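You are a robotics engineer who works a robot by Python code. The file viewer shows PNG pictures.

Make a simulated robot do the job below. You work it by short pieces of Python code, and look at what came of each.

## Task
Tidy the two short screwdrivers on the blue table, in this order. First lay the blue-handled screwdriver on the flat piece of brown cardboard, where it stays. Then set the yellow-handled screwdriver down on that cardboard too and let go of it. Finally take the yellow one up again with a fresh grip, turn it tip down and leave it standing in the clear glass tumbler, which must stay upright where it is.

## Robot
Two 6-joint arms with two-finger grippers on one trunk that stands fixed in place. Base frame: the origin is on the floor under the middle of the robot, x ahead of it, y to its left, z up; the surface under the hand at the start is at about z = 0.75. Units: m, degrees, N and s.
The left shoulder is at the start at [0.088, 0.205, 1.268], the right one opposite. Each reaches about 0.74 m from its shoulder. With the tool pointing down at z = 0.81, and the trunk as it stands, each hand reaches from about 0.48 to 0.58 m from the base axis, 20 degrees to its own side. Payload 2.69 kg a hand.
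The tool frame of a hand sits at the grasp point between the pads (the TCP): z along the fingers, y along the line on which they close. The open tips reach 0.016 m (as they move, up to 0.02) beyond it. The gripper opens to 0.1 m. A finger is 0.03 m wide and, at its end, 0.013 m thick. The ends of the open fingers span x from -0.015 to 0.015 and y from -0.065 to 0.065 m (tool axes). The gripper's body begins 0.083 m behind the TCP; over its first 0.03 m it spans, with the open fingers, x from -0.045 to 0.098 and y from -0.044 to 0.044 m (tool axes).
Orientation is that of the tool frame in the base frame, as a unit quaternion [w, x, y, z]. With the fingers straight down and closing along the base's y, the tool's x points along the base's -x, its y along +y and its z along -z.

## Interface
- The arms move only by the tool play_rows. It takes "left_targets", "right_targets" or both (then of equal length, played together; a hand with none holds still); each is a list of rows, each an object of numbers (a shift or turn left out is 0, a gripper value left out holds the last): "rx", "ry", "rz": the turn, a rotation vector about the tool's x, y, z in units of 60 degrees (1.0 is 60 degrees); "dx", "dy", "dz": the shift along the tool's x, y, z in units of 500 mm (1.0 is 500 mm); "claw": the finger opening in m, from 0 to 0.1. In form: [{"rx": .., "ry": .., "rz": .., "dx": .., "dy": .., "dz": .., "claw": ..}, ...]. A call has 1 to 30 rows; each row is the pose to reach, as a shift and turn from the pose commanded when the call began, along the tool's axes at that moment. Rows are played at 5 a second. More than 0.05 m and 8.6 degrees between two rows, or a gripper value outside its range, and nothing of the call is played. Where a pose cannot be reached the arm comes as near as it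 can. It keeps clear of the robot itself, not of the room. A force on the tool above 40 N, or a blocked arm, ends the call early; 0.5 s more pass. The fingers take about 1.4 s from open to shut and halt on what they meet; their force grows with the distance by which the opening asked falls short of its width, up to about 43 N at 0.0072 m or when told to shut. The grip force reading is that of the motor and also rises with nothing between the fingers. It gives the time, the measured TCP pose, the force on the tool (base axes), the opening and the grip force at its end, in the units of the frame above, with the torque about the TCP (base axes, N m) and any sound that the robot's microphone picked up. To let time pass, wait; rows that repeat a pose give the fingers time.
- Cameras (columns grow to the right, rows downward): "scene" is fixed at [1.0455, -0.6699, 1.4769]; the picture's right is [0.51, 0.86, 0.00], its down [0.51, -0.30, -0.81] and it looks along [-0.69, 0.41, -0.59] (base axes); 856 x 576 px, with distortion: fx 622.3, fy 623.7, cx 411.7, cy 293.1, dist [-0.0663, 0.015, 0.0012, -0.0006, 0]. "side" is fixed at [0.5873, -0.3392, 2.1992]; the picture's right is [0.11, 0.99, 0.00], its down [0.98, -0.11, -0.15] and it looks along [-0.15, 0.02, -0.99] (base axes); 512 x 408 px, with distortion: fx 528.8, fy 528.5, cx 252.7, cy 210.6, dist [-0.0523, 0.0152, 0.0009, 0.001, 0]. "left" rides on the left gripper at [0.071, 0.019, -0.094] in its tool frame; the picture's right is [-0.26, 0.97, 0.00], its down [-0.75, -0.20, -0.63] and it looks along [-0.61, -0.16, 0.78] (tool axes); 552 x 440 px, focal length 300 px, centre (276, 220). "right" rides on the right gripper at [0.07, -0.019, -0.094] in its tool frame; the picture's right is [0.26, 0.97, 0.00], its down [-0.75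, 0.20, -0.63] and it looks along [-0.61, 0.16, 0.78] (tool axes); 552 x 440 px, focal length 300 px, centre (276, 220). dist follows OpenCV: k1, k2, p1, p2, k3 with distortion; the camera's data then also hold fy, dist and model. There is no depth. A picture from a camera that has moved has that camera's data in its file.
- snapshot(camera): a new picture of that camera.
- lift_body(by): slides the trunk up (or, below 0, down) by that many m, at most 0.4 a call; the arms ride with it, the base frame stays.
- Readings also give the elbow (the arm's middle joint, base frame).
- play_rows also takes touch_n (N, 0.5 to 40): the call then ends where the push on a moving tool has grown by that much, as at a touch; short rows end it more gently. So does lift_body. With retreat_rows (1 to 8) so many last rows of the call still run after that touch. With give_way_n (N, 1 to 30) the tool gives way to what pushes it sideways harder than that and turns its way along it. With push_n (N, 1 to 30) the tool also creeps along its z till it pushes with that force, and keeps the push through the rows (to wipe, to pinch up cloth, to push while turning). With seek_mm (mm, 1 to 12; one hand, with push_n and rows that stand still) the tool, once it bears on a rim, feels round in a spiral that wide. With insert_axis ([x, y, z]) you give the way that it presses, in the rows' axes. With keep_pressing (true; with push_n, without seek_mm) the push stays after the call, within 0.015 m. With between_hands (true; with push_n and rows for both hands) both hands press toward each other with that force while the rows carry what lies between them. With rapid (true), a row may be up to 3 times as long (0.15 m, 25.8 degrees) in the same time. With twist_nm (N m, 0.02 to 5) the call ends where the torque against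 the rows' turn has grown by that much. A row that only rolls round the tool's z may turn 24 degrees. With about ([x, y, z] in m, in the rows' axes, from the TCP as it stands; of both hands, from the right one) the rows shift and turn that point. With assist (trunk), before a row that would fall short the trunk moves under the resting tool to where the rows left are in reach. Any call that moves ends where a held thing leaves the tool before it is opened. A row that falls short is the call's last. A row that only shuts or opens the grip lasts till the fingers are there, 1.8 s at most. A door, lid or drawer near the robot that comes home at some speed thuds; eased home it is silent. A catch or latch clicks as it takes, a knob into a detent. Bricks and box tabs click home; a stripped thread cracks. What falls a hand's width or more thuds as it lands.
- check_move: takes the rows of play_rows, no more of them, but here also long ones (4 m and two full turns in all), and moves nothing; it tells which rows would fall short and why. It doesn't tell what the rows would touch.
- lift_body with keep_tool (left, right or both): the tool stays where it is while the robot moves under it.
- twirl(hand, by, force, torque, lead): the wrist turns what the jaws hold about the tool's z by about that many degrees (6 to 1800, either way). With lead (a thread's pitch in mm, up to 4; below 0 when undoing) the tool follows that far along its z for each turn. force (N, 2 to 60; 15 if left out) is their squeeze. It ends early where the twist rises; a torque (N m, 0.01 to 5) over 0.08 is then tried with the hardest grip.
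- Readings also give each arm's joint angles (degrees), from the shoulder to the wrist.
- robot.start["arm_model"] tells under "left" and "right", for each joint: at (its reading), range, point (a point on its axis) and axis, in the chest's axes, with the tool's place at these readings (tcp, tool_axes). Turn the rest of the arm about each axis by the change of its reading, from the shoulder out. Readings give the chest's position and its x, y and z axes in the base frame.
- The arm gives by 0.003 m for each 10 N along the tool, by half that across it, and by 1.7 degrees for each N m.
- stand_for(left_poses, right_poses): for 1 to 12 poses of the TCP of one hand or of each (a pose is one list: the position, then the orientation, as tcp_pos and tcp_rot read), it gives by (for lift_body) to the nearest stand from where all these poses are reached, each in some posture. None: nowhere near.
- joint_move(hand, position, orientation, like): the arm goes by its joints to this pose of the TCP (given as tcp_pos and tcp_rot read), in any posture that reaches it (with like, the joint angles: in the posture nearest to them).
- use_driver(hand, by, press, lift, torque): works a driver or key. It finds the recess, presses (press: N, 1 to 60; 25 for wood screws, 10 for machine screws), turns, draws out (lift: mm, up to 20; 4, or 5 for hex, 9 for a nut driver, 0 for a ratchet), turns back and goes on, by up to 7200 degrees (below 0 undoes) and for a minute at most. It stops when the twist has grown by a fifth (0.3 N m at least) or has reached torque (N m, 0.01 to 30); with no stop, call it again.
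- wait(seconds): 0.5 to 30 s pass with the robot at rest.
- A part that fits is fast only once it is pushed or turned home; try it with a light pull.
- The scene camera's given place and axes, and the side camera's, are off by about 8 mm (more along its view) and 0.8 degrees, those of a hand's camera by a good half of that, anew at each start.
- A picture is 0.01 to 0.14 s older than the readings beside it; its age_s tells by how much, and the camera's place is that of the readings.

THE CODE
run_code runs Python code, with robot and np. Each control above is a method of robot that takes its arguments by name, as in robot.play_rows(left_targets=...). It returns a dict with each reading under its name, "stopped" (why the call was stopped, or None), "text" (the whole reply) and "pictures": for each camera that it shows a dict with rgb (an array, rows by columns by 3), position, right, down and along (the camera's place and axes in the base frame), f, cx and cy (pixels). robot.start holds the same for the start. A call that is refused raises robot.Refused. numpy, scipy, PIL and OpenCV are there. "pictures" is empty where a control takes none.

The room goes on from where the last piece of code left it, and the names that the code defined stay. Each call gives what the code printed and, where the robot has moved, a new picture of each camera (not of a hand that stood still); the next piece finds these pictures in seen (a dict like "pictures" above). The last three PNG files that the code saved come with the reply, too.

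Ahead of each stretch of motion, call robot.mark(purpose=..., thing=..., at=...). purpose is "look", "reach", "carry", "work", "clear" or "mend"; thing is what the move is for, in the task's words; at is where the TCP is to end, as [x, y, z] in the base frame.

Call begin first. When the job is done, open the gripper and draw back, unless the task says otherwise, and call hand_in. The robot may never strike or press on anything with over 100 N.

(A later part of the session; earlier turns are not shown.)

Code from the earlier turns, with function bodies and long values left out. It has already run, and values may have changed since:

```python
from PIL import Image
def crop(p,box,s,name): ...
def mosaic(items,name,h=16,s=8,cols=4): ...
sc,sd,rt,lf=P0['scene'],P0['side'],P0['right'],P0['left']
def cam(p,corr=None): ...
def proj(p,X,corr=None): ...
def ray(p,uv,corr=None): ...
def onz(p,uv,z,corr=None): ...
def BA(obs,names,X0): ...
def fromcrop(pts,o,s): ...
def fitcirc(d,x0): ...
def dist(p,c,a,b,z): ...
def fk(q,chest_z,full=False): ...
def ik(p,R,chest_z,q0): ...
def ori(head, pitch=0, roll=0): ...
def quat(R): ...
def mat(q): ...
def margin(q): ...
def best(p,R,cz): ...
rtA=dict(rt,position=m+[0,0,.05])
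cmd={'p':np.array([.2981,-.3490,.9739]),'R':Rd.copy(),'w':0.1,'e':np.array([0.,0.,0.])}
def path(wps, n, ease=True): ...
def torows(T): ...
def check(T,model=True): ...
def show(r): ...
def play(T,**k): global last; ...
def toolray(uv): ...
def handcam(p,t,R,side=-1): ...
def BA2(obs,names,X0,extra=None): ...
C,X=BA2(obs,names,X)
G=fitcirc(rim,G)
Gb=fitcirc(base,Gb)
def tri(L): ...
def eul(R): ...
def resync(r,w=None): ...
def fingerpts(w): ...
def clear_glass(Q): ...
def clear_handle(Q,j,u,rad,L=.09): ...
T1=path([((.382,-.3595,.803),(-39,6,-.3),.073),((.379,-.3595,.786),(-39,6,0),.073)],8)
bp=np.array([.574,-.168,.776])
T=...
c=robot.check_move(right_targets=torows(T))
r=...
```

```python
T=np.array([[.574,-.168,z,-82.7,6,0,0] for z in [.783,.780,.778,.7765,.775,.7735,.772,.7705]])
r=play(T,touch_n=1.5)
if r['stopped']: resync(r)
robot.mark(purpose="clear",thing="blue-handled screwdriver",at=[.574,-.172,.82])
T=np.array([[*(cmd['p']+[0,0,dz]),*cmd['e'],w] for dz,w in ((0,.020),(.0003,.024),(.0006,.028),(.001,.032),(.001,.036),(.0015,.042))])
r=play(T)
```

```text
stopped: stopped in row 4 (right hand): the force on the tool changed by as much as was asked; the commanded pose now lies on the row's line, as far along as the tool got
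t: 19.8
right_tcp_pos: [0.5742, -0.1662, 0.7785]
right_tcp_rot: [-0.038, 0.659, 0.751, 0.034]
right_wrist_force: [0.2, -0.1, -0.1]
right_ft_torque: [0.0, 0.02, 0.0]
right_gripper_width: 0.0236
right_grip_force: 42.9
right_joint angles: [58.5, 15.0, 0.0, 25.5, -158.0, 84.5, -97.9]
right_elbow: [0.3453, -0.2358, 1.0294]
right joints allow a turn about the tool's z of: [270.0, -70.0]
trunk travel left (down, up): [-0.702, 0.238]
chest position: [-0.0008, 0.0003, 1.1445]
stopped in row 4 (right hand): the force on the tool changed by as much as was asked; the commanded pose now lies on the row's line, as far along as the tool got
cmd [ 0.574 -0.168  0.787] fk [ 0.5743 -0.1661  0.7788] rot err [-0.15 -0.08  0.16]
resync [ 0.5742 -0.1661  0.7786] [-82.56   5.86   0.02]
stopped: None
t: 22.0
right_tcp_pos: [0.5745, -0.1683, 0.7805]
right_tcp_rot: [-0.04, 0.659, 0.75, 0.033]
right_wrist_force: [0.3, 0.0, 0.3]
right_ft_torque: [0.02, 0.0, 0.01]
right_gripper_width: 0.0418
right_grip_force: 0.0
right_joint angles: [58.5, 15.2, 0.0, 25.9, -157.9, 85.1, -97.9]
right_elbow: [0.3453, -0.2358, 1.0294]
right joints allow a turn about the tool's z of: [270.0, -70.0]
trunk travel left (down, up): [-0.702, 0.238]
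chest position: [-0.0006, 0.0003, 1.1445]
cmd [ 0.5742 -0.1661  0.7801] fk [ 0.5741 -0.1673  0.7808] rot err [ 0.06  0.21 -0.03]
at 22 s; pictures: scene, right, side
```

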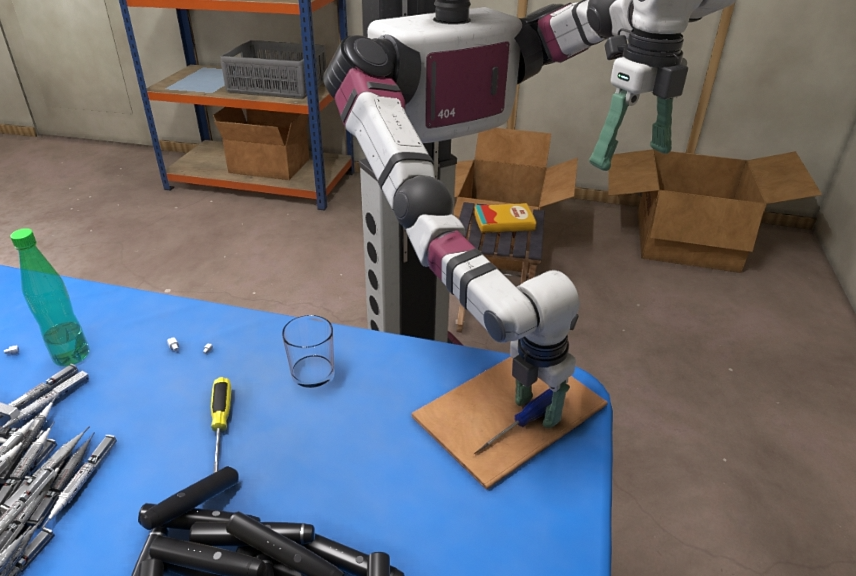

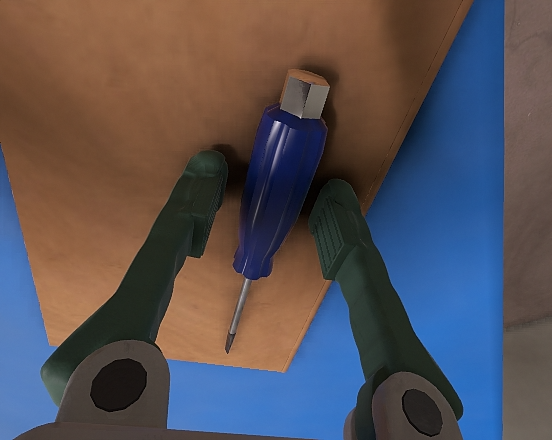

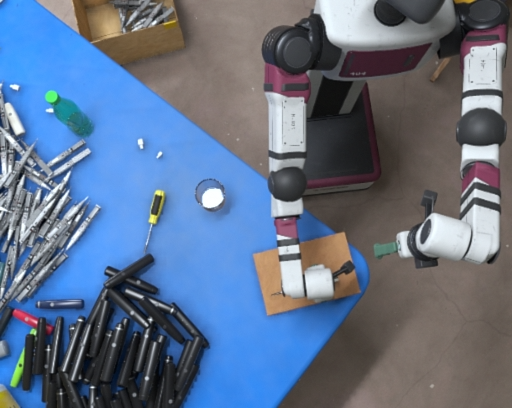

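```python
uy=(X['yt']-X['yb']); uy/=np.linalg.norm(uy); gy=X['yj']-.044*uy; print(gy,uy)
robot.mark(purpose="reach",thing="yellow-handled screwdriver",at=[float(gy[0]),float(gy[1]),.771])
T=path([((.572,-.174,.822),(-83.5,6,0),.046),((.495,-.40,.872),(-145,0,0),.06),((.365,-.572,.862),(-195,-6,0),.06),((gy[0]+.006,gy[1]-.002,.832),(-200.1,-6,0),.06)],22)
check(T,model=False)
c=robot.check_move(right_targets=torows(T))
print(min(clear_glass(fingerpts(t[6])@ori(*t[3:6]).T+t[:3]) for t in T))
if 'short' not in c['text']:
    r=play(T)
    if r['stopped']: resync(r)
```

```text
[ 0.3244857  -0.58376675  0.76985484] [ 0.93478547 -0.34214036 -0.09547823]
max step 0.0304 8.25
every row is in reach
0.06537424127207939
stopped: None
t: 26.8
right_tcp_pos: [0.3305, -0.5875, 0.8327]
right_tcp_rot: [-0.012, 0.983, -0.176, -0.052]
right_wrist_force: [-0.2, 0.3, -0.6]
right_ft_torque: [0.03, 0.02, 0.0]
right_gripper_width: 0.0606
right_grip_force: 0.0
right_joint angles: [14.6, 70.5, 0.0, 45.5, -114.8, 93.1, -17.0]
right_elbow: [0.1469, -0.4812, 1.0597]
right joints allow a turn about the tool's z of: [190.0, -150.0]
trunk travel left (down, up): [-0.702, 0.238]
chest position: [-0.0008, 0.0001, 1.1445]
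cmd [ 0.3305 -0.5858  0.832 ] fk [ 0.3302 -0.5876  0.8334] rot err [ 0.32 -0.   -0.22]
at 27 s; pictures: scene, right, side
```

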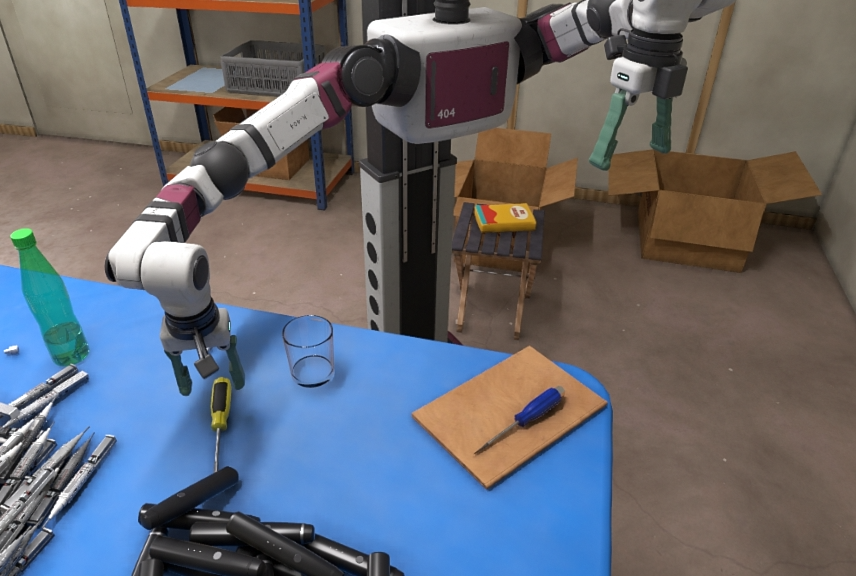

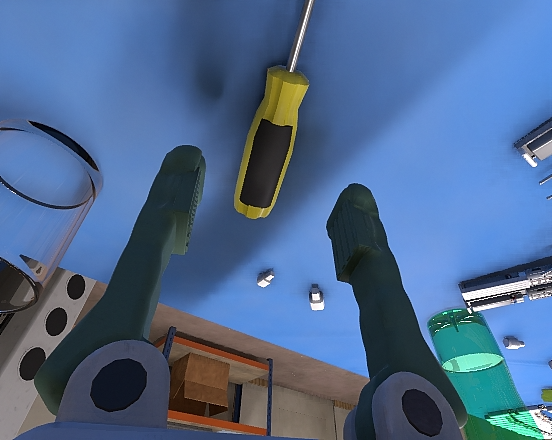

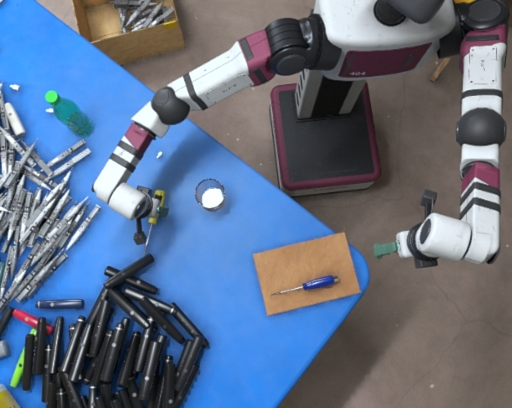

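```python
P6=dict(seen); cmd['p']=np.array([.3304,-.5870,.8327])
rt6=P6['right']
print(proj(rt6,[X['yj'],X['yb']],C['right']))
yj=tri([('right',rt6,(290,70)),('scene',sc,(218.1,427.5)),('right',rtA,(58.75,57.5)),('side',sd,(151.5,223.4))]); print(yj)
ys=onz(rt6,(310,0),yj[2]-.003,C['right']); yb=onz(rt6,(251.5,212),yj[2]+.009,C['right']); print(ys,yb,np.linalg.norm(yb-yj))
u2=(yj-yb)/np.linalg.norm(yj-yb); print(np.degrees(np.arctan2(u2[1],u2[0])),yj-.045*u2)
print('w',[round(dist(rt6,'right',a,b,yj[2]+k),4) for a,b,k in (((266,73),(309,82),0),((263,98),(299,107),.001),((248,133),(294,146),.003),((235,190),(275,199),.007))])
crop(rt6,(200,30,340,240),5,'a.png')
```

```text
[[289.53598477  69.15770039]
 [250.3141578  212.97793025]]
[ 0.36534622 -0.59894837  0.76570325]
[ 0.39234539 -0.60937969  0.76270325] [ 0.27843513 -0.56743839  0.77470325] 0.09288388679636547
-19.928324887279754 [ 0.3232399  -0.58368254  0.77006354]
w [np.float64(0.0222), np.float64(0.0198), np.float64(0.0277), np.float64(0.027)]
at 27 s; pictures: a.png
```

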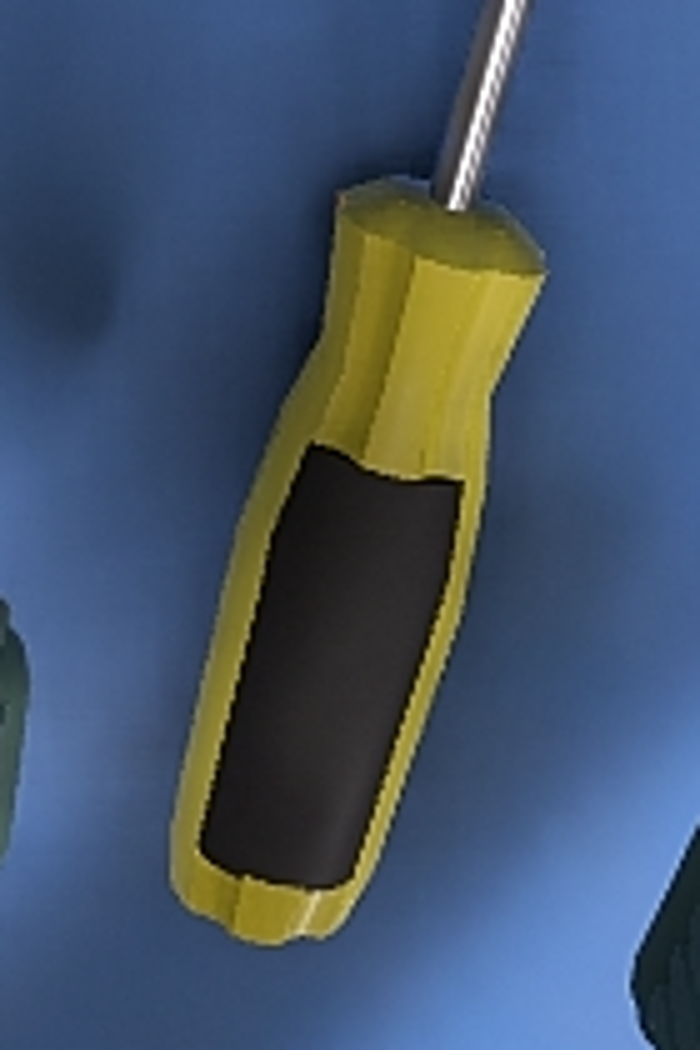

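```python
gp=np.array([.3245,-.5842,.770])
robot.mark(purpose="reach",thing="yellow-handled screwdriver",at=gp.tolist())
p0=cmd['p'].copy()
T=np.array([[*(gp+(p0-gp)*(z-gp[2])/(p0[2]-gp[2])),-200.1,-6,0,.06] for z in [.822,.81,.798,.787,.779,.775,.7725,.771,.770]])
r=play(T,touch_n=2)
if r['stopped']: resync(r)
r=play(path([(cmd['p'],cmd['e'],0.0)],1))
```

```text
stopped: None
t: 30.0
right_tcp_pos: [0.3242, -0.5843, 0.7693]
right_tcp_rot: [-0.012, 0.983, -0.175, -0.052]
right_wrist_force: [0.3, -0.5, 1.1]
right_ft_torque: [-0.04, -0.02, -0.03]
right_gripper_width: 0.0606
right_grip_force: 0.3
right_joint angles: [14.6, 63.8, 0.0, 38.9, -119.3, 85.7, -20.7]
right_elbow: [0.1522, -0.4657, 1.0313]
right joints allow a turn about the tool's z of: [190.0, -150.0]
trunk travel left (down, up): [-0.702, 0.238]
chest position: [-0.0009, 0.0002, 1.1445]
cmd [ 0.3245 -0.5842  0.77  ] fk [ 0.3248 -0.5839  0.7714] rot err [ 0.33 -0.   -0.11]
stopped: None
t: 31.8
right_tcp_pos: [0.3243, -0.5835, 0.7693]
right_tcp_rot: [-0.01, 0.983, -0.174, -0.052]
right_wrist_force: [0.2, -0.4, 0.0]
right_mean force: [-0.19, 0.11, 1.24]
right_ft_torque: [-0.04, -0.01, -0.01]
right_gripper_width: 0.0259
right_grip_force: 39.2
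right_joint angles: [14.2, 63.8, 0.0, 39.4, -119.3, 85.5, -20.3]
right_elbow: [0.1499, -0.4666, 1.0297]
right joints allow a turn about the tool's z of: [190.0, -150.0]
trunk travel left (down, up): [-0.702, 0.238]
chest position: [-0.0007, -0.0, 1.1445]
cmd [ 0.3245 -0.5842  0.77  ] fk [ 0.3238 -0.5839  0.7705] rot err [0.11 0.04 0.02]
at 32 s; pictures: scene, right, side
```

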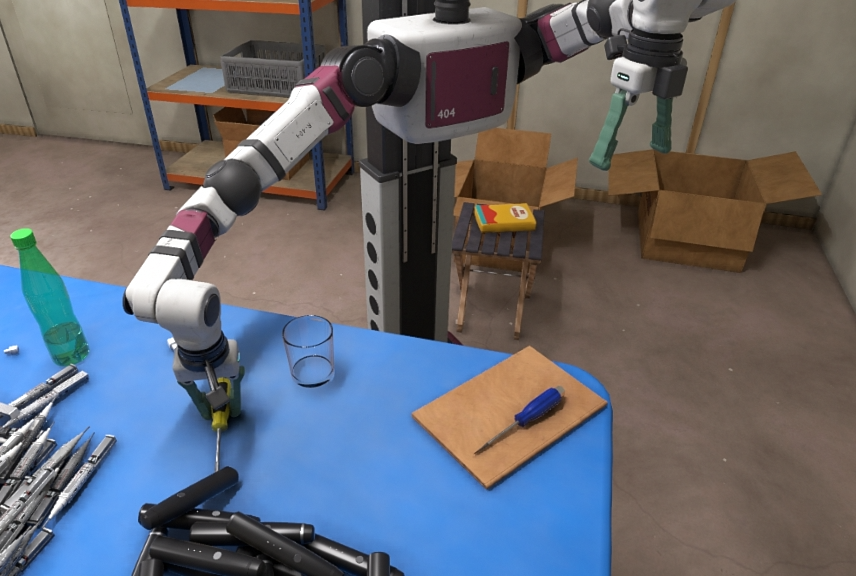

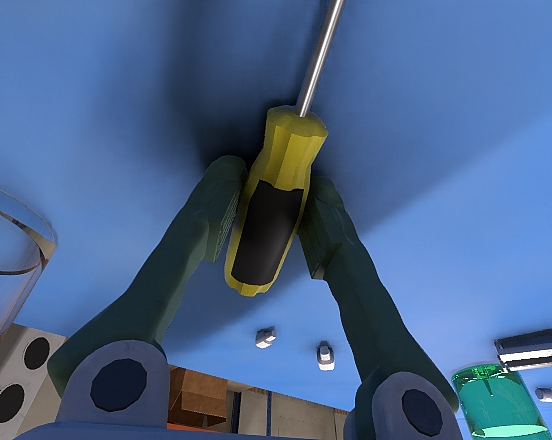

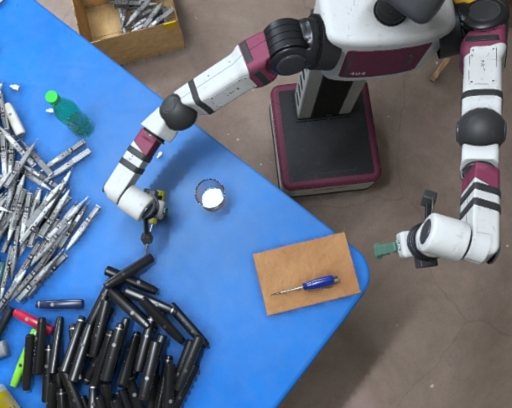

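```python
P7=dict(seen)
print('pen end',tri([('scene',sc,(232,475)),('side',sd,(151,258)),('right',rtA,(64,126))]))
yp=np.array([.506,-.177,.778])
robot.mark(purpose="carry",thing="yellow-handled screwdriver",at=yp.tolist())
T=path([((.324,-.584,.822),(-200.3,-6,0),0),((.405,-.52,.858),(-216,-6,0),0),((.480,-.37,.845),(-242,-6,0),0),((.505,-.195,.808),(-261,-6,0),0),((yp[0],yp[1],.788),(-262.7,-6,0),0)],23)
def sdpts(t):
    s=np.linspace(-.055,.127,30); return np.c_[s,0*s,0*s+.002]@ori(*t[3:6]).T+t[:3]
print(min(clear_glass(fingerpts(.026)@ori(*t[3:6]).T+t[:3]) for t in T),min(clear_glass(sdpts(t)) for t in T)-.015)
print(np.array([sdpts(t)[-1] for t in T]).round(3).tolist())
check(T,model=False)
```

```text
pen end [ 0.45767444 -0.60782629  0.7637608 ]
0.0681000580298926 0.023608329840795868
[[0.443, -0.628, 0.767], [0.442, -0.628, 0.791], [0.443, -0.628, 0.81], [0.453, -0.624, 0.823], [0.471, -0.617, 0.833], [0.49, -0.607, 0.84], [0.505, -0.596, 0.843], [0.514, -0.585, 0.842], [0.522, -0.572, 0.842], [0.528, -0.557, 0.84], [0.533, -0.541, 0.838], [0.537, -0.523, 0.836], [0.539, -0.505, 0.833], [0.539, -0.485, 0.83], [0.538, -0.464, 0.827], [0.537, -0.441, 0.824], [0.535, -0.417, 0.82], [0.533, -0.392, 0.816], [0.531, -0.367, 0.81], [0.528, -0.343, 0.803], [0.525, -0.322, 0.794], [0.523, -0.308, 0.781], [0.522, -0.302, 0.773]]
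max step 0.0313 4.56
every row is in reach
at 32 s; pictures: scene, side
```

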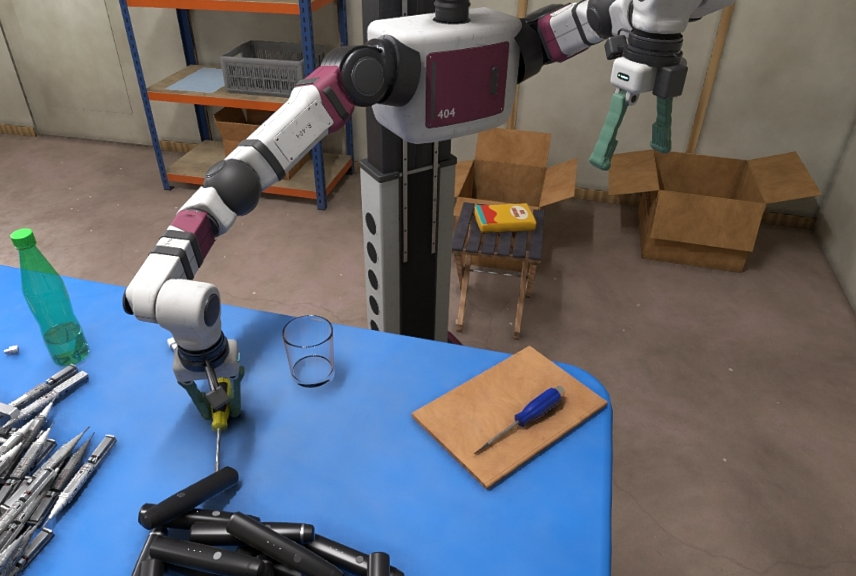

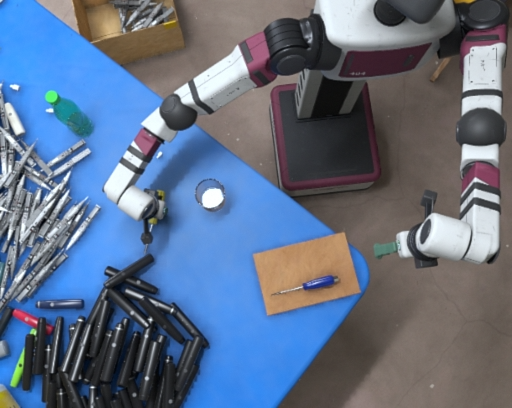

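```python
r=play(T)
if r['stopped']: resync(r)
elif r['right_gripper_width']>.02:
    T=np.array([[yp[0],yp[1],z,-262.7,-6,0,0] for z in [.784,.781,.779,.7775,.776,.7745,.773]])
    r=play(T,touch_n=1.5)
    if r['stopped']: resync(r)
```

```text
stopped: None
t: 36.8
right_tcp_pos: [0.507, -0.1774, 0.7866]
right_tcp_rot: [-0.036, 0.75, -0.659, -0.043]
right_wrist_force: [0.1, 0.0, -0.3]
right_ft_torque: [-0.01, 0.03, -0.04]
right_gripper_width: 0.0259
right_grip_force: 42.9
right_joint angles: [38.7, 16.3, 0.0, 67.1, -156.2, 105.3, 89.5]
right_elbow: [0.2841, -0.2692, 0.9504]
right joints allow a turn about the tool's z of: [80.0, -260.0]
trunk travel left (down, up): [-0.702, 0.238]
chest position: [-0.0005, 0.0002, 1.1445]
cmd [ 0.506 -0.177  0.788] fk [ 0.5066 -0.176   0.7874] rot err [0.41 0.21 0.1 ]
stopped: stopped in row 5 (right hand): the force on the tool changed by as much as was asked; the commanded pose now lies on the row's line, as far along as the tool got
t: 38.4
right_tcp_pos: [0.5083, -0.1766, 0.7787]
right_tcp_rot: [-0.037, 0.75, -0.659, -0.043]
right_wrist_force: [0.4, 0.3, -0.3]
right_ft_torque: [-0.01, -0.03, 0.0]
right_gripper_width: 0.0259
right_grip_force: 42.7
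right_joint angles: [38.3, 16.0, 0.0, 65.9, -156.7, 103.7, 88.9]
right_elbow: [0.2798, -0.2665, 0.946]
right joints allow a turn about the tool's z of: [80.0, -260.0]
trunk travel left (down, up): [-0.702, 0.238]
chest position: [-0.0006, 0.0003, 1.1445]
stopped in row 5 (right hand): the force on the tool changed by as much as was asked; the commanded pose now lies on the row's line, as far along as the tool got
cmd [ 0.506 -0.177  0.788] fk [ 0.5069 -0.1765  0.779 ] rot err [0.49 0.13 0.09]
resync [ 0.5076 -0.1765  0.7789] [-262.62   -6.45    0.07]
at 38 s; pictures: scene, right, side
```

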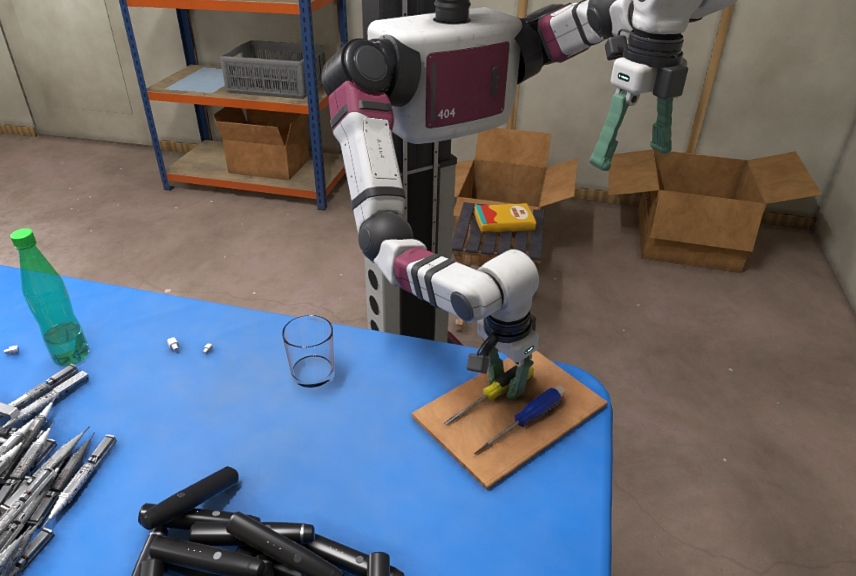

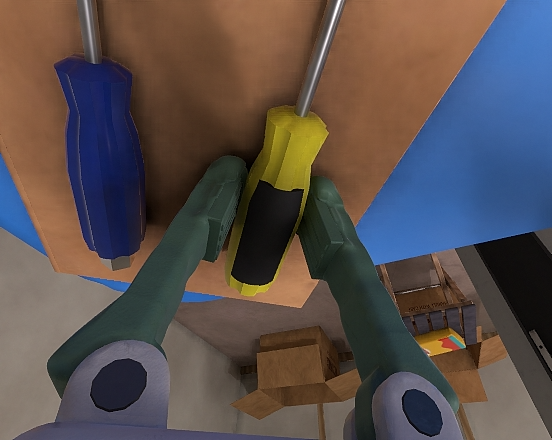

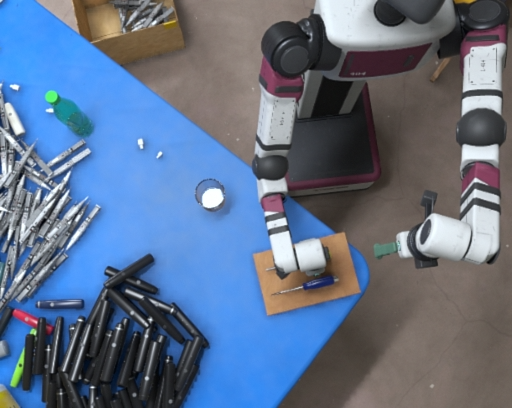

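```python
cmd['p']=np.array([.507,-.1765,.7787]); p0=cmd['p'].copy()
robot.mark(purpose="clear",thing="yellow-handled screwdriver",at=[.5065,-.173,.825])
T=np.array([[*(p0+[dx,dy,dz]),*cmd['e'],w] for dx,dy,dz,w in ((0,0,0,.023),(0,0,.0003,.027),(0,0,.0006,.031),(0,0,.001,.035),(0,0,.001,.040),(0,0,.0015,.048),(0,0,.002,.048),(0,0,.004,.048),(0,0,.012,.048),(0,.001,.026,.048),(-.0003,.003,.040,.048),(-.0005,.004,.046,.048))])
r=play(T)
```

```text
stopped: None
t: 41.5
right_tcp_pos: [0.5061, -0.1726, 0.8256]
right_tcp_rot: [-0.033, 0.75, -0.66, -0.042]
right_wrist_force: [0.0, -0.1, 0.3]
right_ft_torque: [0.0, 0.0, 0.01]
right_gripper_width: 0.0474
right_grip_force: 0.0
right_joint angles: [40.9, 17.2, 0.0, 72.3, -154.8, 112.3, 92.4]
right_elbow: [0.291, -0.2682, 0.9579]
right joints allow a turn about the tool's z of: [80.0, -260.0]
trunk travel left (down, up): [-0.702, 0.238]
chest position: [-0.0007, 0.0003, 1.1445]
cmd [ 0.5065 -0.1725  0.8247] fk [ 0.5052 -0.1726  0.8252] rot err [-0.37  0.22 -0.07]
at 41 s; pictures: scene, right, side
```

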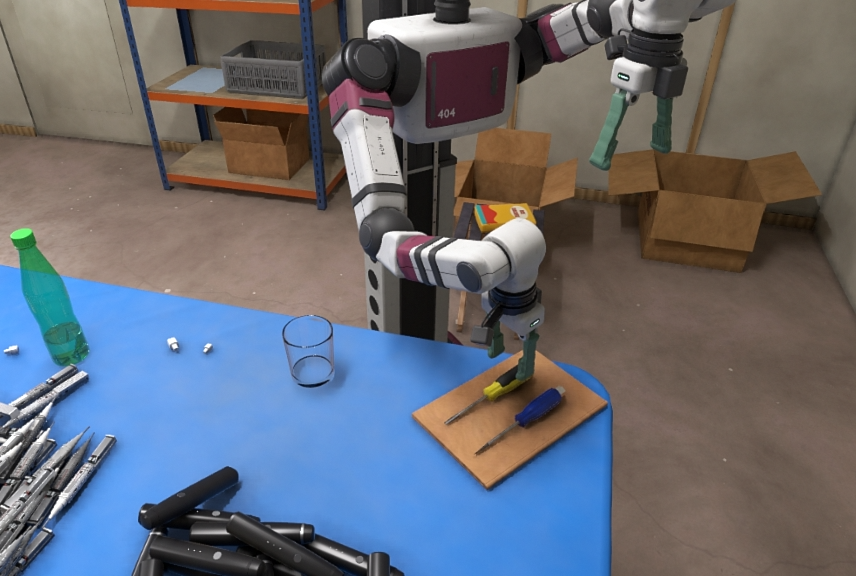

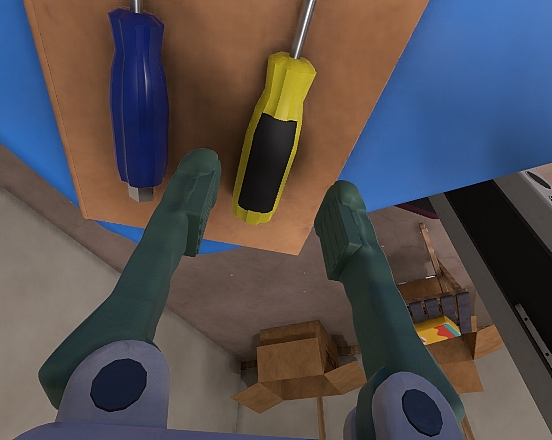

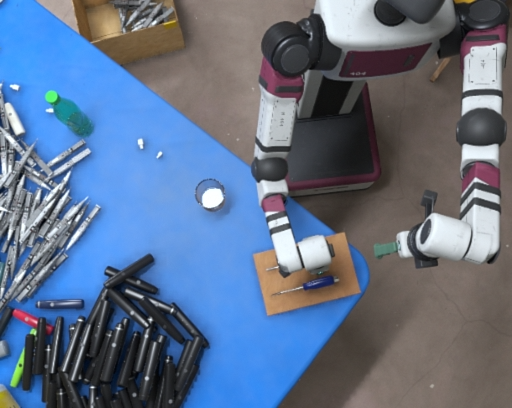

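```python
P8=dict(seen); rt8=P8['right']
yj=onz(rt8,(294.5,56),.7725,C['right']); yb=onz(rt8,(253,216),.7815,C['right']); u2=(yj-yb)/np.linalg.norm(yj-yb); hd=np.degrees(np.arctan2(u2[1],u2[0])); g=yj-.054*u2
print(yj,yb,hd,g)
assert abs(hd+82.7)<5 and np.linalg.norm(g[:2]-[.5055,-.165])<.006
gp=np.array([g[0],g[1],.7775]); p0=cmd['p'].copy()
robot.mark(purpose="reach",thing="yellow-handled screwdriver",at=gp.tolist())
T=np.array([[*(gp[:2]+(p0-gp)[:2]*max(0,(z-.781))/(p0[2]-.781)),z,hd-180,-6,0,.048] for z in [.817,.806,.795,.787,.782,.7795,.778,.777,.776]])
r=play(T,touch_n=1.5)
if r['stopped']: resync(r)
r=play(path([(cmd['p']+[0,0,.0003],cmd['e'],0.0)],1))
```

```text
[ 0.51432461 -0.21850666  0.7725    ] [ 0.5009971  -0.12713328  0.7815    ] -81.70148496152089 [ 0.50656752 -0.16532408  0.77773832]
stopped: stopped in row 8 (right hand): the force on the tool changed by as much as was asked; the commanded pose now lies on the row's line, as far along as the tool got
t: 44.4
right_tcp_pos: [0.5066, -0.1651, 0.7789]
right_tcp_rot: [-0.03, 0.754, -0.655, -0.037]
right_wrist_force: [-0.8, -0.3, 1.1]
right_ft_torque: [-0.01, -0.06, -0.01]
right_gripper_width: 0.0474
right_grip_force: 0.0
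right_joint angles: [38.6, 14.2, 0.0, 66.7, -158.9, 104.6, 89.1]
right_elbow: [0.2794, -0.2576, 0.9452]
right joints allow a turn about the tool's z of: [80.0, -260.0]
trunk travel left (down, up): [-0.702, 0.238]
chest position: [-0.0008, 0.0003, 1.1445]
stopped in row 8 (right hand): the force on the tool changed by as much as was asked; the commanded pose now lies on the row's line, as far along as the tool got
cmd [ 0.5065 -0.1725  0.8247] fk [ 0.506  -0.1655  0.7799] rot err [-0.99 -0.02  0.66]
resync [ 0.5063 -0.1653  0.7794] [-261.93   -5.52    0.18]
stopped: None
t: 45.7
right_tcp_pos: [0.5069, -0.1653, 0.7793]
right_tcp_rot: [-0.031, 0.754, -0.655, -0.038]
right_wrist_force: [-0.3, -0.5, 1.0]
right_ft_torque: [-0.02, 0.0, 0.02]
right_gripper_width: 0.0257
right_grip_force: 43.0
right_joint angles: [38.6, 14.2, 0.0, 66.7, -158.8, 104.6, 89.1]
right_elbow: [0.2828, -0.2566, 0.9451]
right joints allow a turn about the tool's z of: [80.0, -260.0]
trunk travel left (down, up): [-0.702, 0.238]
chest position: [-0.0006, 0.0003, 1.1445]
cmd [ 0.5063 -0.1653  0.7797] fk [ 0.5059 -0.1652  0.78  ] rot err [ 0.1   0.01 -0.04]
at 46 s; pictures: scene, right, side
```

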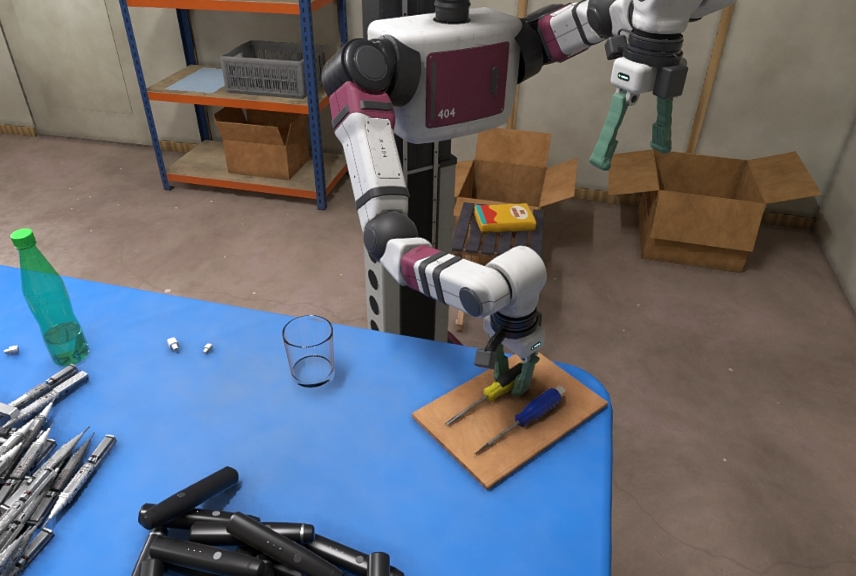

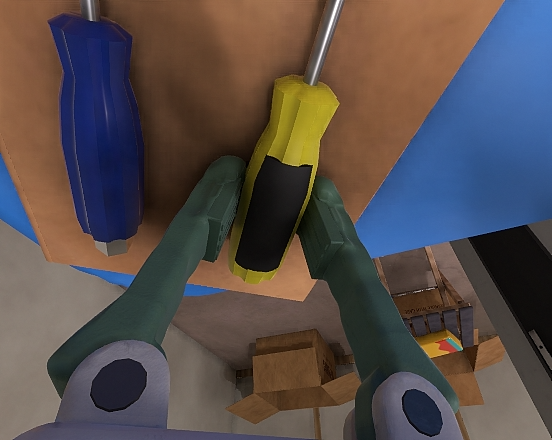

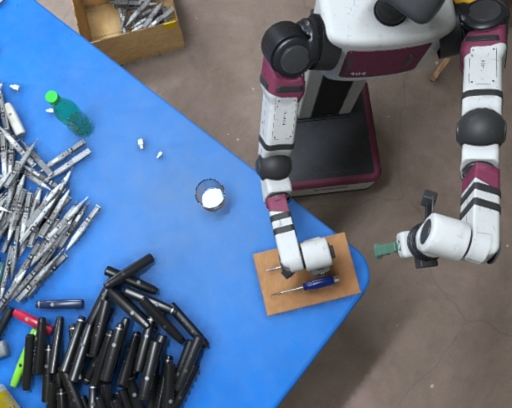

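```python
P9=dict(seen)
mosaic([(P9['scene'],446,423),(P9['side'],267,270)],'a.png',cols=2)
tp=tri([('scene',P9['scene'],(446,423)),('side',P9['side'],(267,270))]); tipT=cmd['R'].T@(tp-cmd['p']); print(tp,tipT)
tipT=np.array([.137,0,.003])
GC=np.array([.3132,-.4270]); H=-297; d=np.array([np.cos(np.radians(H)),np.sin(np.radians(H))])
pa=np.array([*(GC+.004*d),.868])-ori(H,-82)@tipT; print(pa)
T=path([((.507,-.176,.822),(-262.5,-6.5,0),0),((.475,-.285,.925),(-278,-36,0),0),((.395,-.37,.995),(-291,-68,0),0),(pa,(H,-82,0),0)],24)
def sdpts(t):
    s=np.linspace(-.045,.137,30); return np.c_[s,0*s,0*s+.003]@ori(*t[3:6]).T+t[:3]
print(np.array([sdpts(t)[-1] for t in T]).round(3).tolist(), min(clear_glass(sdpts(t)) for t in T))
check(T)
```

```text
[ 0.5246988  -0.29952519  0.76204265] [0.13654359 0.000613   0.00454225]
[ 0.32232335 -0.40909441  1.00408424]
[[0.526, -0.302, 0.772], [0.525, -0.306, 0.79], [0.524, -0.313, 0.808], [0.521, -0.322, 0.82], [0.515, -0.334, 0.828], [0.507, -0.345, 0.833], [0.498, -0.357, 0.836], [0.488, -0.368, 0.837], [0.478, -0.378, 0.838], [0.468, -0.386, 0.84], [0.46, -0.393, 0.842], [0.451, -0.398, 0.845], [0.442, -0.403, 0.849], [0.432, -0.406, 0.853], [0.421, -0.409, 0.857], [0.41, -0.41, 0.861], [0.399, -0.412, 0.864], [0.388, -0.414, 0.866], [0.376, -0.416, 0.867], [0.364, -0.417, 0.867], [0.349, -0.419, 0.868], [0.333, -0.421, 0.868], [0.321, -0.423, 0.868], [0.315, -0.423, 0.868]] 0.024292288797697657
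max step 0.021 5.03
[   0.507   -0.167    0.789 -261.972   -5.576    0.135    0.   ] [  39.   15.   68. -158.  106.   90.] 0.0
[   0.507   -0.171    0.808 -262.196   -5.964    0.04     0.   ] [  40.   16.   70. -156.  109.   91.] 0.0
[   0.507   -0.178    0.827 -262.679   -6.813    0.       0.   ] [  41.   18.   72. -153.  112.   92.] 0.0
[   0.506   -0.188    0.843 -263.67    -8.575    0.       0.   ] [  41.   21.   73. -148.  113.   94.] 0.0
[   0.504   -0.2      0.858 -265.192  -11.317    0.       0.   ] [  42.   25.   73. -142.  114.   96.] 0.0
[   0.5     -0.214    0.871 -267.112  -14.819    0.       0.   ] [  41.   29.   73. -135.  113.   98.] 0.0
[   0.496   -0.229    0.883 -269.296  -18.862    0.       0.   ] [  40.   33.   72. -128.  112.   99.] 0.0
[   0.491   -0.244    0.894 -271.613  -23.227    0.       0.   ] [  39.   37.   72. -120.  110.  101.] 0.0
[   0.486   -0.258    0.905 -273.929  -27.696    0.       0.   ] [  37.   41.   71. -113.  107.  102.] 0.0
[   0.481   -0.273    0.915 -276.113  -32.048    0.       0.   ] [  35.   45.   70. -105.  105.  102.] 0.0
[   0.475   -0.285    0.925 -278.031  -36.066    0.       0.   ] [ 33.  48.  70. -99. 103. 102.] 0.0
[   0.469   -0.297    0.936 -279.767  -39.964    0.       0.   ] [ 30.  51.  70. -92. 100. 102.] 0.0
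[   0.461   -0.308    0.947 -281.48   -44.033    0.       0.   ] [ 28.  54.  70. -85.  98. 102.] 0.0
[   0.452   -0.319    0.957 -283.167  -48.207    0.       0.   ] [ 24.  57.  70. -78.  95. 101.] 0.0
[   0.442   -0.33     0.968 -284.827  -52.421    0.       0.   ] [ 20.  60.  71. -71.  93. 100.] 0.0
[   0.431   -0.341    0.977 -286.458  -56.61     0.       0.   ] [ 16.  63.  71. -63.  90.  98.] 0.0
[   0.419   -0.351    0.985 -288.058  -60.707    0.       0.   ] [ 11.  66.  72. -55.  87.  95.] 0.0
[   0.407   -0.361    0.991 -289.624  -64.649    0.       0.   ] [  5.  68.  74. -47.  84.  92.] 0.0
[   0.394   -0.371    0.995 -291.155  -68.371    0.       0.   ] [ -1.  71.  75. -40.  82.  87.] 0.0
[   0.379   -0.381    0.999 -292.644  -71.897    0.       0.   ] [ -7.  73.  76. -32.  80.  82.] 0.0
[   0.362   -0.39     1.001 -294.088  -75.284    0.       0.   ] [-14.  75.  78. -23.  78.  76.] 0.0
[   0.344   -0.399    1.003 -295.493  -78.544    0.       0.   ] [-22.  78.  81. -15.  78.  69.] 0.0
[   0.329   -0.406    1.004 -296.525  -80.914    0.       0.   ] [-28.  79.  82.  -9.  78.  64.] 0.0
[   0.322   -0.409    1.004 -297.     -82.       0.       0.   ] [-30.  80.  82.  -6.  79.  62.] 0.0
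every row is in reach
at 46 s; pictures: scene, side, a.png
```

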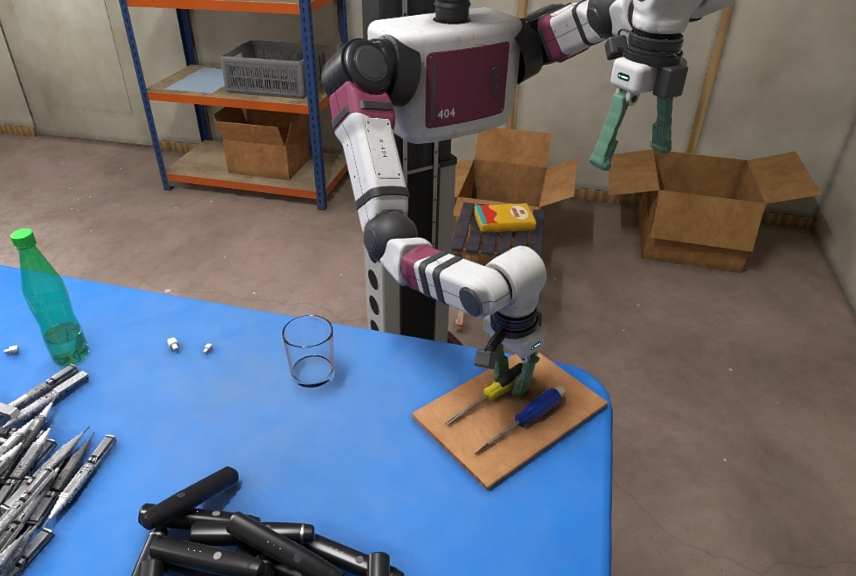

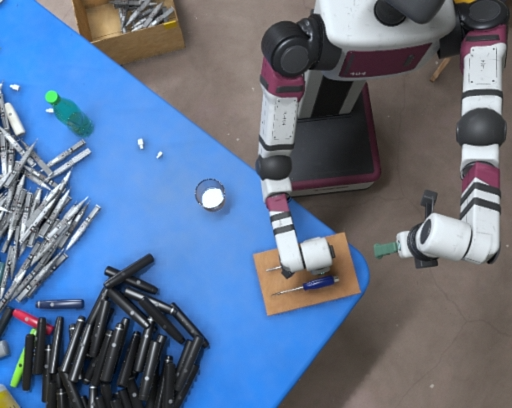

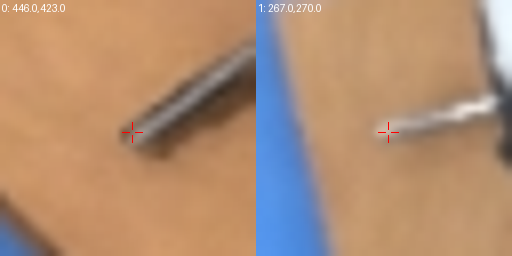

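```python
robot.mark(purpose="carry",thing="yellow-handled screwdriver",at=[.327,-.400,.892])
r=play(T)
if r['stopped']: resync(r)
```

```text
stopped: None
t: 50.8
right_tcp_pos: [0.322, -0.41, 1.0024]
right_tcp_rot: [0.56, -0.393, 0.644, 0.343]
right_wrist_force: [0.5, -0.6, -0.7]
right_ft_torque: [-0.01, 0.02, 0.02]
right_gripper_width: 0.0257
right_grip_force: 42.9
right_joint angles: [-30.2, 79.6, 0.0, 82.2, -6.4, 78.7, 61.5]
right_elbow: [0.0182, -0.496, 1.097]
right joints allow a turn about the tool's z of: [110.0, -230.0]
trunk travel left (down, up): [-0.702, 0.238]
chest position: [-0.001, 0.0001, 1.1445]
cmd [ 0.3223 -0.4091  1.0041] fk [ 0.3216 -0.4098  1.0028] rot err [ 0.11  0.05 -0.13]
at 51 s; pictures: scene, right, side
```

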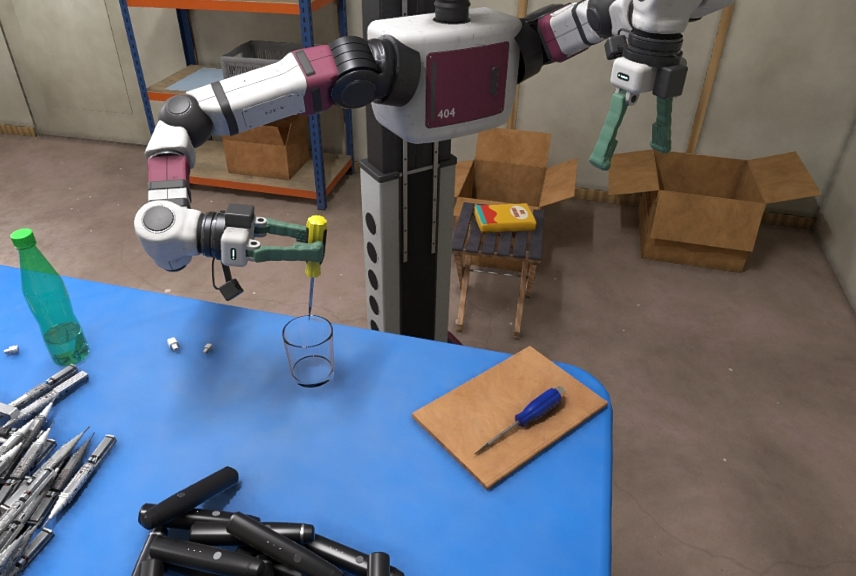

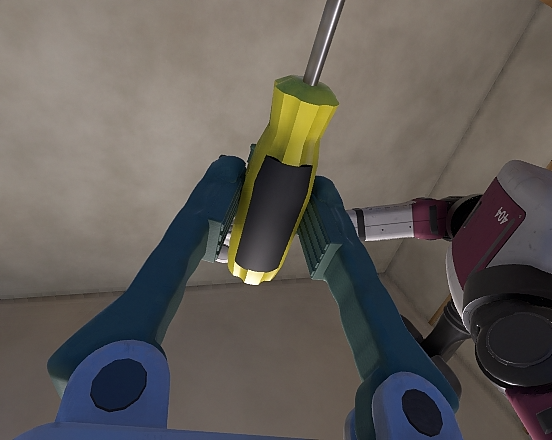

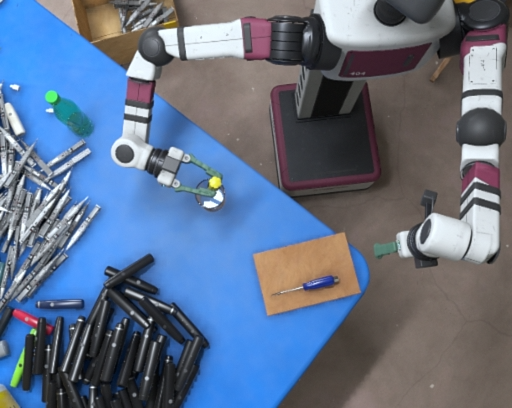

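```python
P10=dict(seen); cmd['p']=np.array([.322,-.4096,1.003]); tipT=np.array([.137,0,.004])
print(proj(P10['scene'],cmd['p']+cmd['R']@tipT,C['scene']))
def tippose(e,z,pt,w=0): return np.array([*(np.array([*(GC+e*d),z])-ori(H,pt)@tipT),H,pt,0,w])
tf=tippose(.004,.771,-81)
T=path([(tf[:3],tf[3:6],0)],10); check(T,model=False)
c=robot.check_move(right_targets=torows(np.vstack([T,tippose(.004,.755,-76)])))
if 'short' not in c['text']:
    r=play(T)
    if r['stopped']: resync(r)
```

```text
[[308.3677762  318.67767892]]
max step 0.0117 0.12
every row is in reach
stopped: None
t: 53.2
right_tcp_pos: [0.3219, -0.4084, 0.9068]
right_tcp_rot: [0.554, -0.396, 0.648, 0.341]
right_wrist_force: [-1.1, -0.4, -1.2]
right_ft_torque: [0.0, -0.03, -0.02]
right_gripper_width: 0.0257
right_grip_force: 42.9
right_joint angles: [-15.0, 59.5, 0.0, 63.9, -30.3, 88.5, 64.3]
right_elbow: [0.0375, -0.4612, 0.9974]
right joints allow a turn about the tool's z of: [100.0, -230.0]
trunk travel left (down, up): [-0.702, 0.238]
chest position: [-0.0008, 0.0001, 1.1445]
cmd [ 0.323  -0.4079  0.9069] fk [ 0.3218 -0.4081  0.9071] rot err [0.23 0.09 0.01]
at 53 s; pictures: scene, right, side
```

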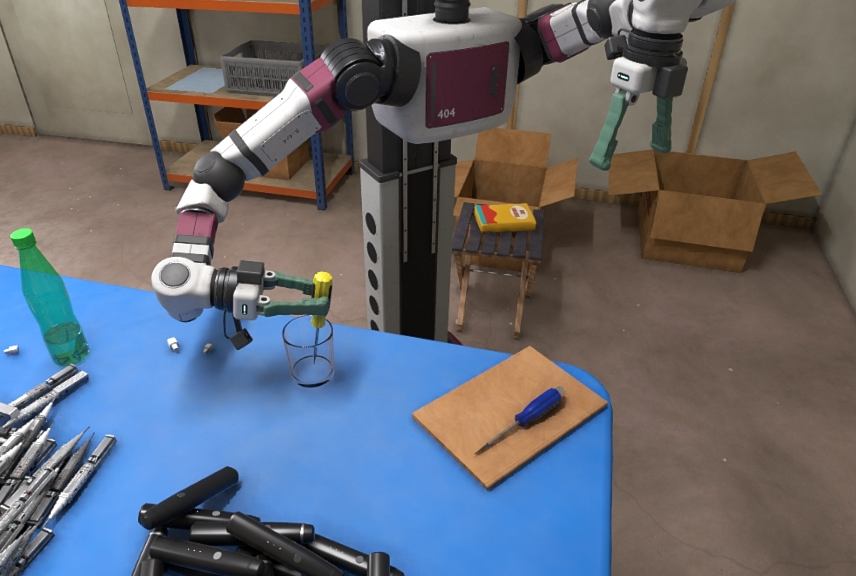

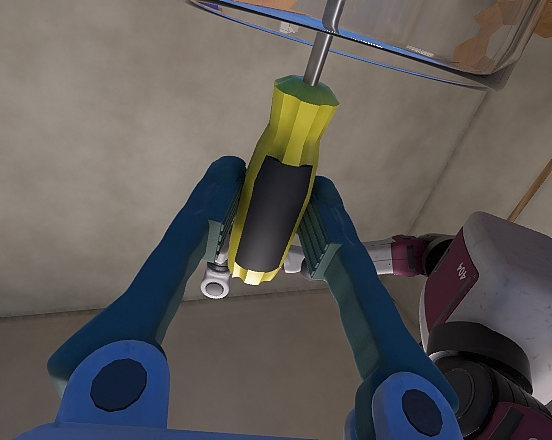

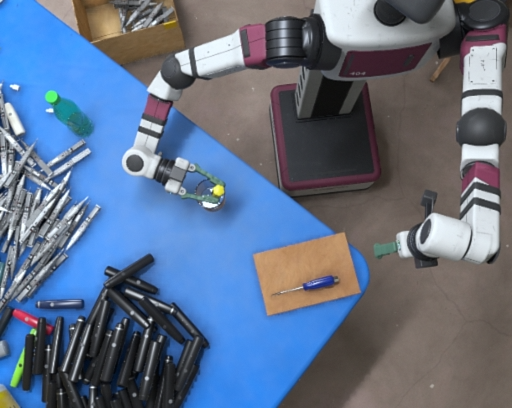

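```python
P11=dict(seen); cmd['p']=np.array([.3221,-.4082,.9069])
from PIL import ImageDraw
def overlay(p,c,box,s,pts,name):
    im=Image.fromarray(p['rgb']).crop(box); im=im.resize((im.width*s,im.height*s),Image.BICUBIC); dr=ImageDraw.Draw(im)
    for uv in proj(p,pts,C[c]):
        x,y=(uv-box[:2]+.5)*s; dr.ellipse([x-2,y-2,x+2,y+2],fill='red')
    im.save(name)
a=np.linspace(0,2*np.pi,36,endpoint=False)
circ=lambda g:np.c_[g[0]+g[3]*np.cos(a),g[1]+g[3]*np.sin(a),0*a+g[2]]
ring=np.c_[0*a+.0555,.0115*np.cos(a),.002+.0115*np.sin(a)]
pts=np.vstack([circ(G),circ(Gb),np.vstack([tipT,ring[::3]])@cmd['R'].T+cmd['p']])
overlay(P11['right'],'right',(170,0,530,170),3,pts,'a.png'); overlay(P11['scene'],'scene',(270,265,350,395),8,pts,'b.png')
print(G,Gb)
for pt in (-78,-77,-76,-75,-74):
    t=tippose(.004,.759,pt); Q=ring@ori(H,pt).T+t[:3]; rr=np.linalg.norm(Q[:,:2]-GC,axis=1); print(pt,rr.max().round(4),Q[rr.argmax(),2].round(4))
```

```text
[ 0.31313892 -0.42653079  0.84315109  0.03875286] [ 0.31296039 -0.42711024  0.76026501  0.03348327]
-78 0.0302 0.8367
-77 0.0316 0.8363
-76 0.0329 0.8358
-75 0.0343 0.8353
-74 0.0356 0.8347
at 53 s; pictures: a.png, b.png
```

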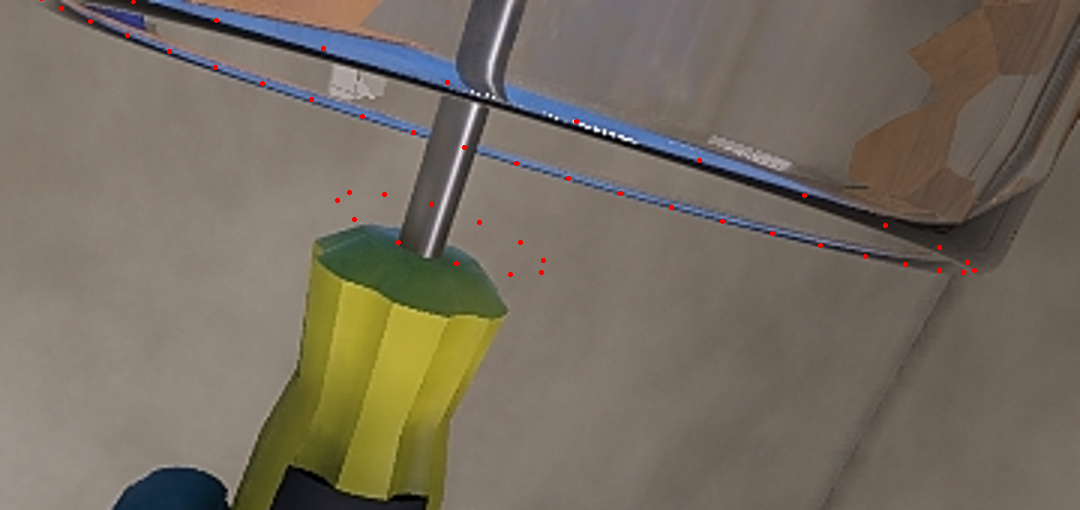

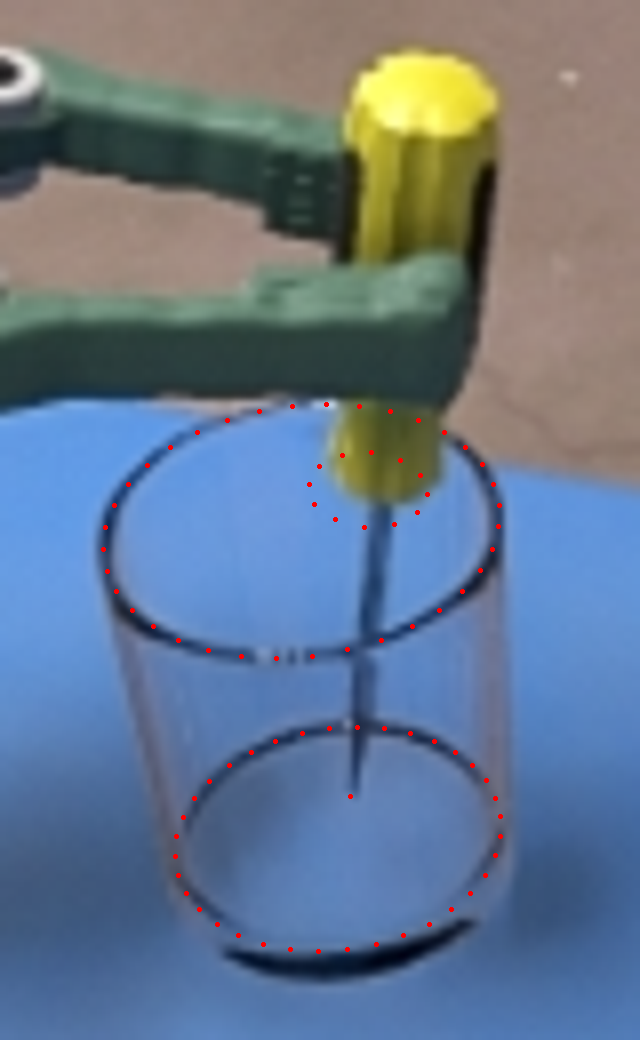

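```python
tipT=np.array([.137,0,.0045])
T=np.array([tippose(*a) for a in [(.0035,.7695,-80),(.0025,.767,-78),(.0015,.7645,-76),(.001,.7625,-74.7),(.001,.761,-74.3),(.001,.7598,-74.3),(.001,.7586,-74.3),(.001,.7574,-74.3),(.001,.7562,-74.3),(.001,.755,-74.3),(.001,.7538,-74.3)]])
robot.mark(purpose="carry",thing="yellow-handled screwdriver",at=T[6,:3].tolist())
r=play(T,touch_n=1.2)
if r['stopped']: resync(r)
print('tip',cmd['p']+cmd['R']@tipT)
```

```text
stopped: stopped in row 6 (right hand): the force on the tool changed by as much as was asked; the commanded pose now lies on the row's line, as far along as the tool got
t: 54.8
right_tcp_pos: [0.3295, -0.3986, 0.8968]
right_tcp_rot: [0.518, -0.414, 0.677, 0.319]
right_wrist_force: [0.6, -0.3, 0.1]
right_ft_torque: [0.0, 0.02, 0.0]
right_gripper_width: 0.025
right_grip_force: 43.1
right_joint angles: [-16.3, 61.1, 0.0, 69.3, -34.4, 82.0, 67.0]
right_elbow: [0.0335, -0.4634, 1.007]
right joints allow a turn about the tool's z of: [100.0, -240.0]
trunk travel left (down, up): [-0.702, 0.238]
chest position: [-0.0005, -0.0002, 1.1445]
stopped in row 6 (right hand): the force on the tool changed by as much as was asked; the commanded pose now lies on the row's line, as far along as the tool got
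cmd [ 0.3221 -0.4082  0.9069] fk [ 0.3286 -0.397   0.8977] rot err [-5.31  2.9   0.04]
resync [ 0.329  -0.3978  0.8973] [-297.54  -74.89    0.56]
tip [ 0.31449357 -0.42558707  0.76383309]
at 55 s; pictures: scene, right, side
```

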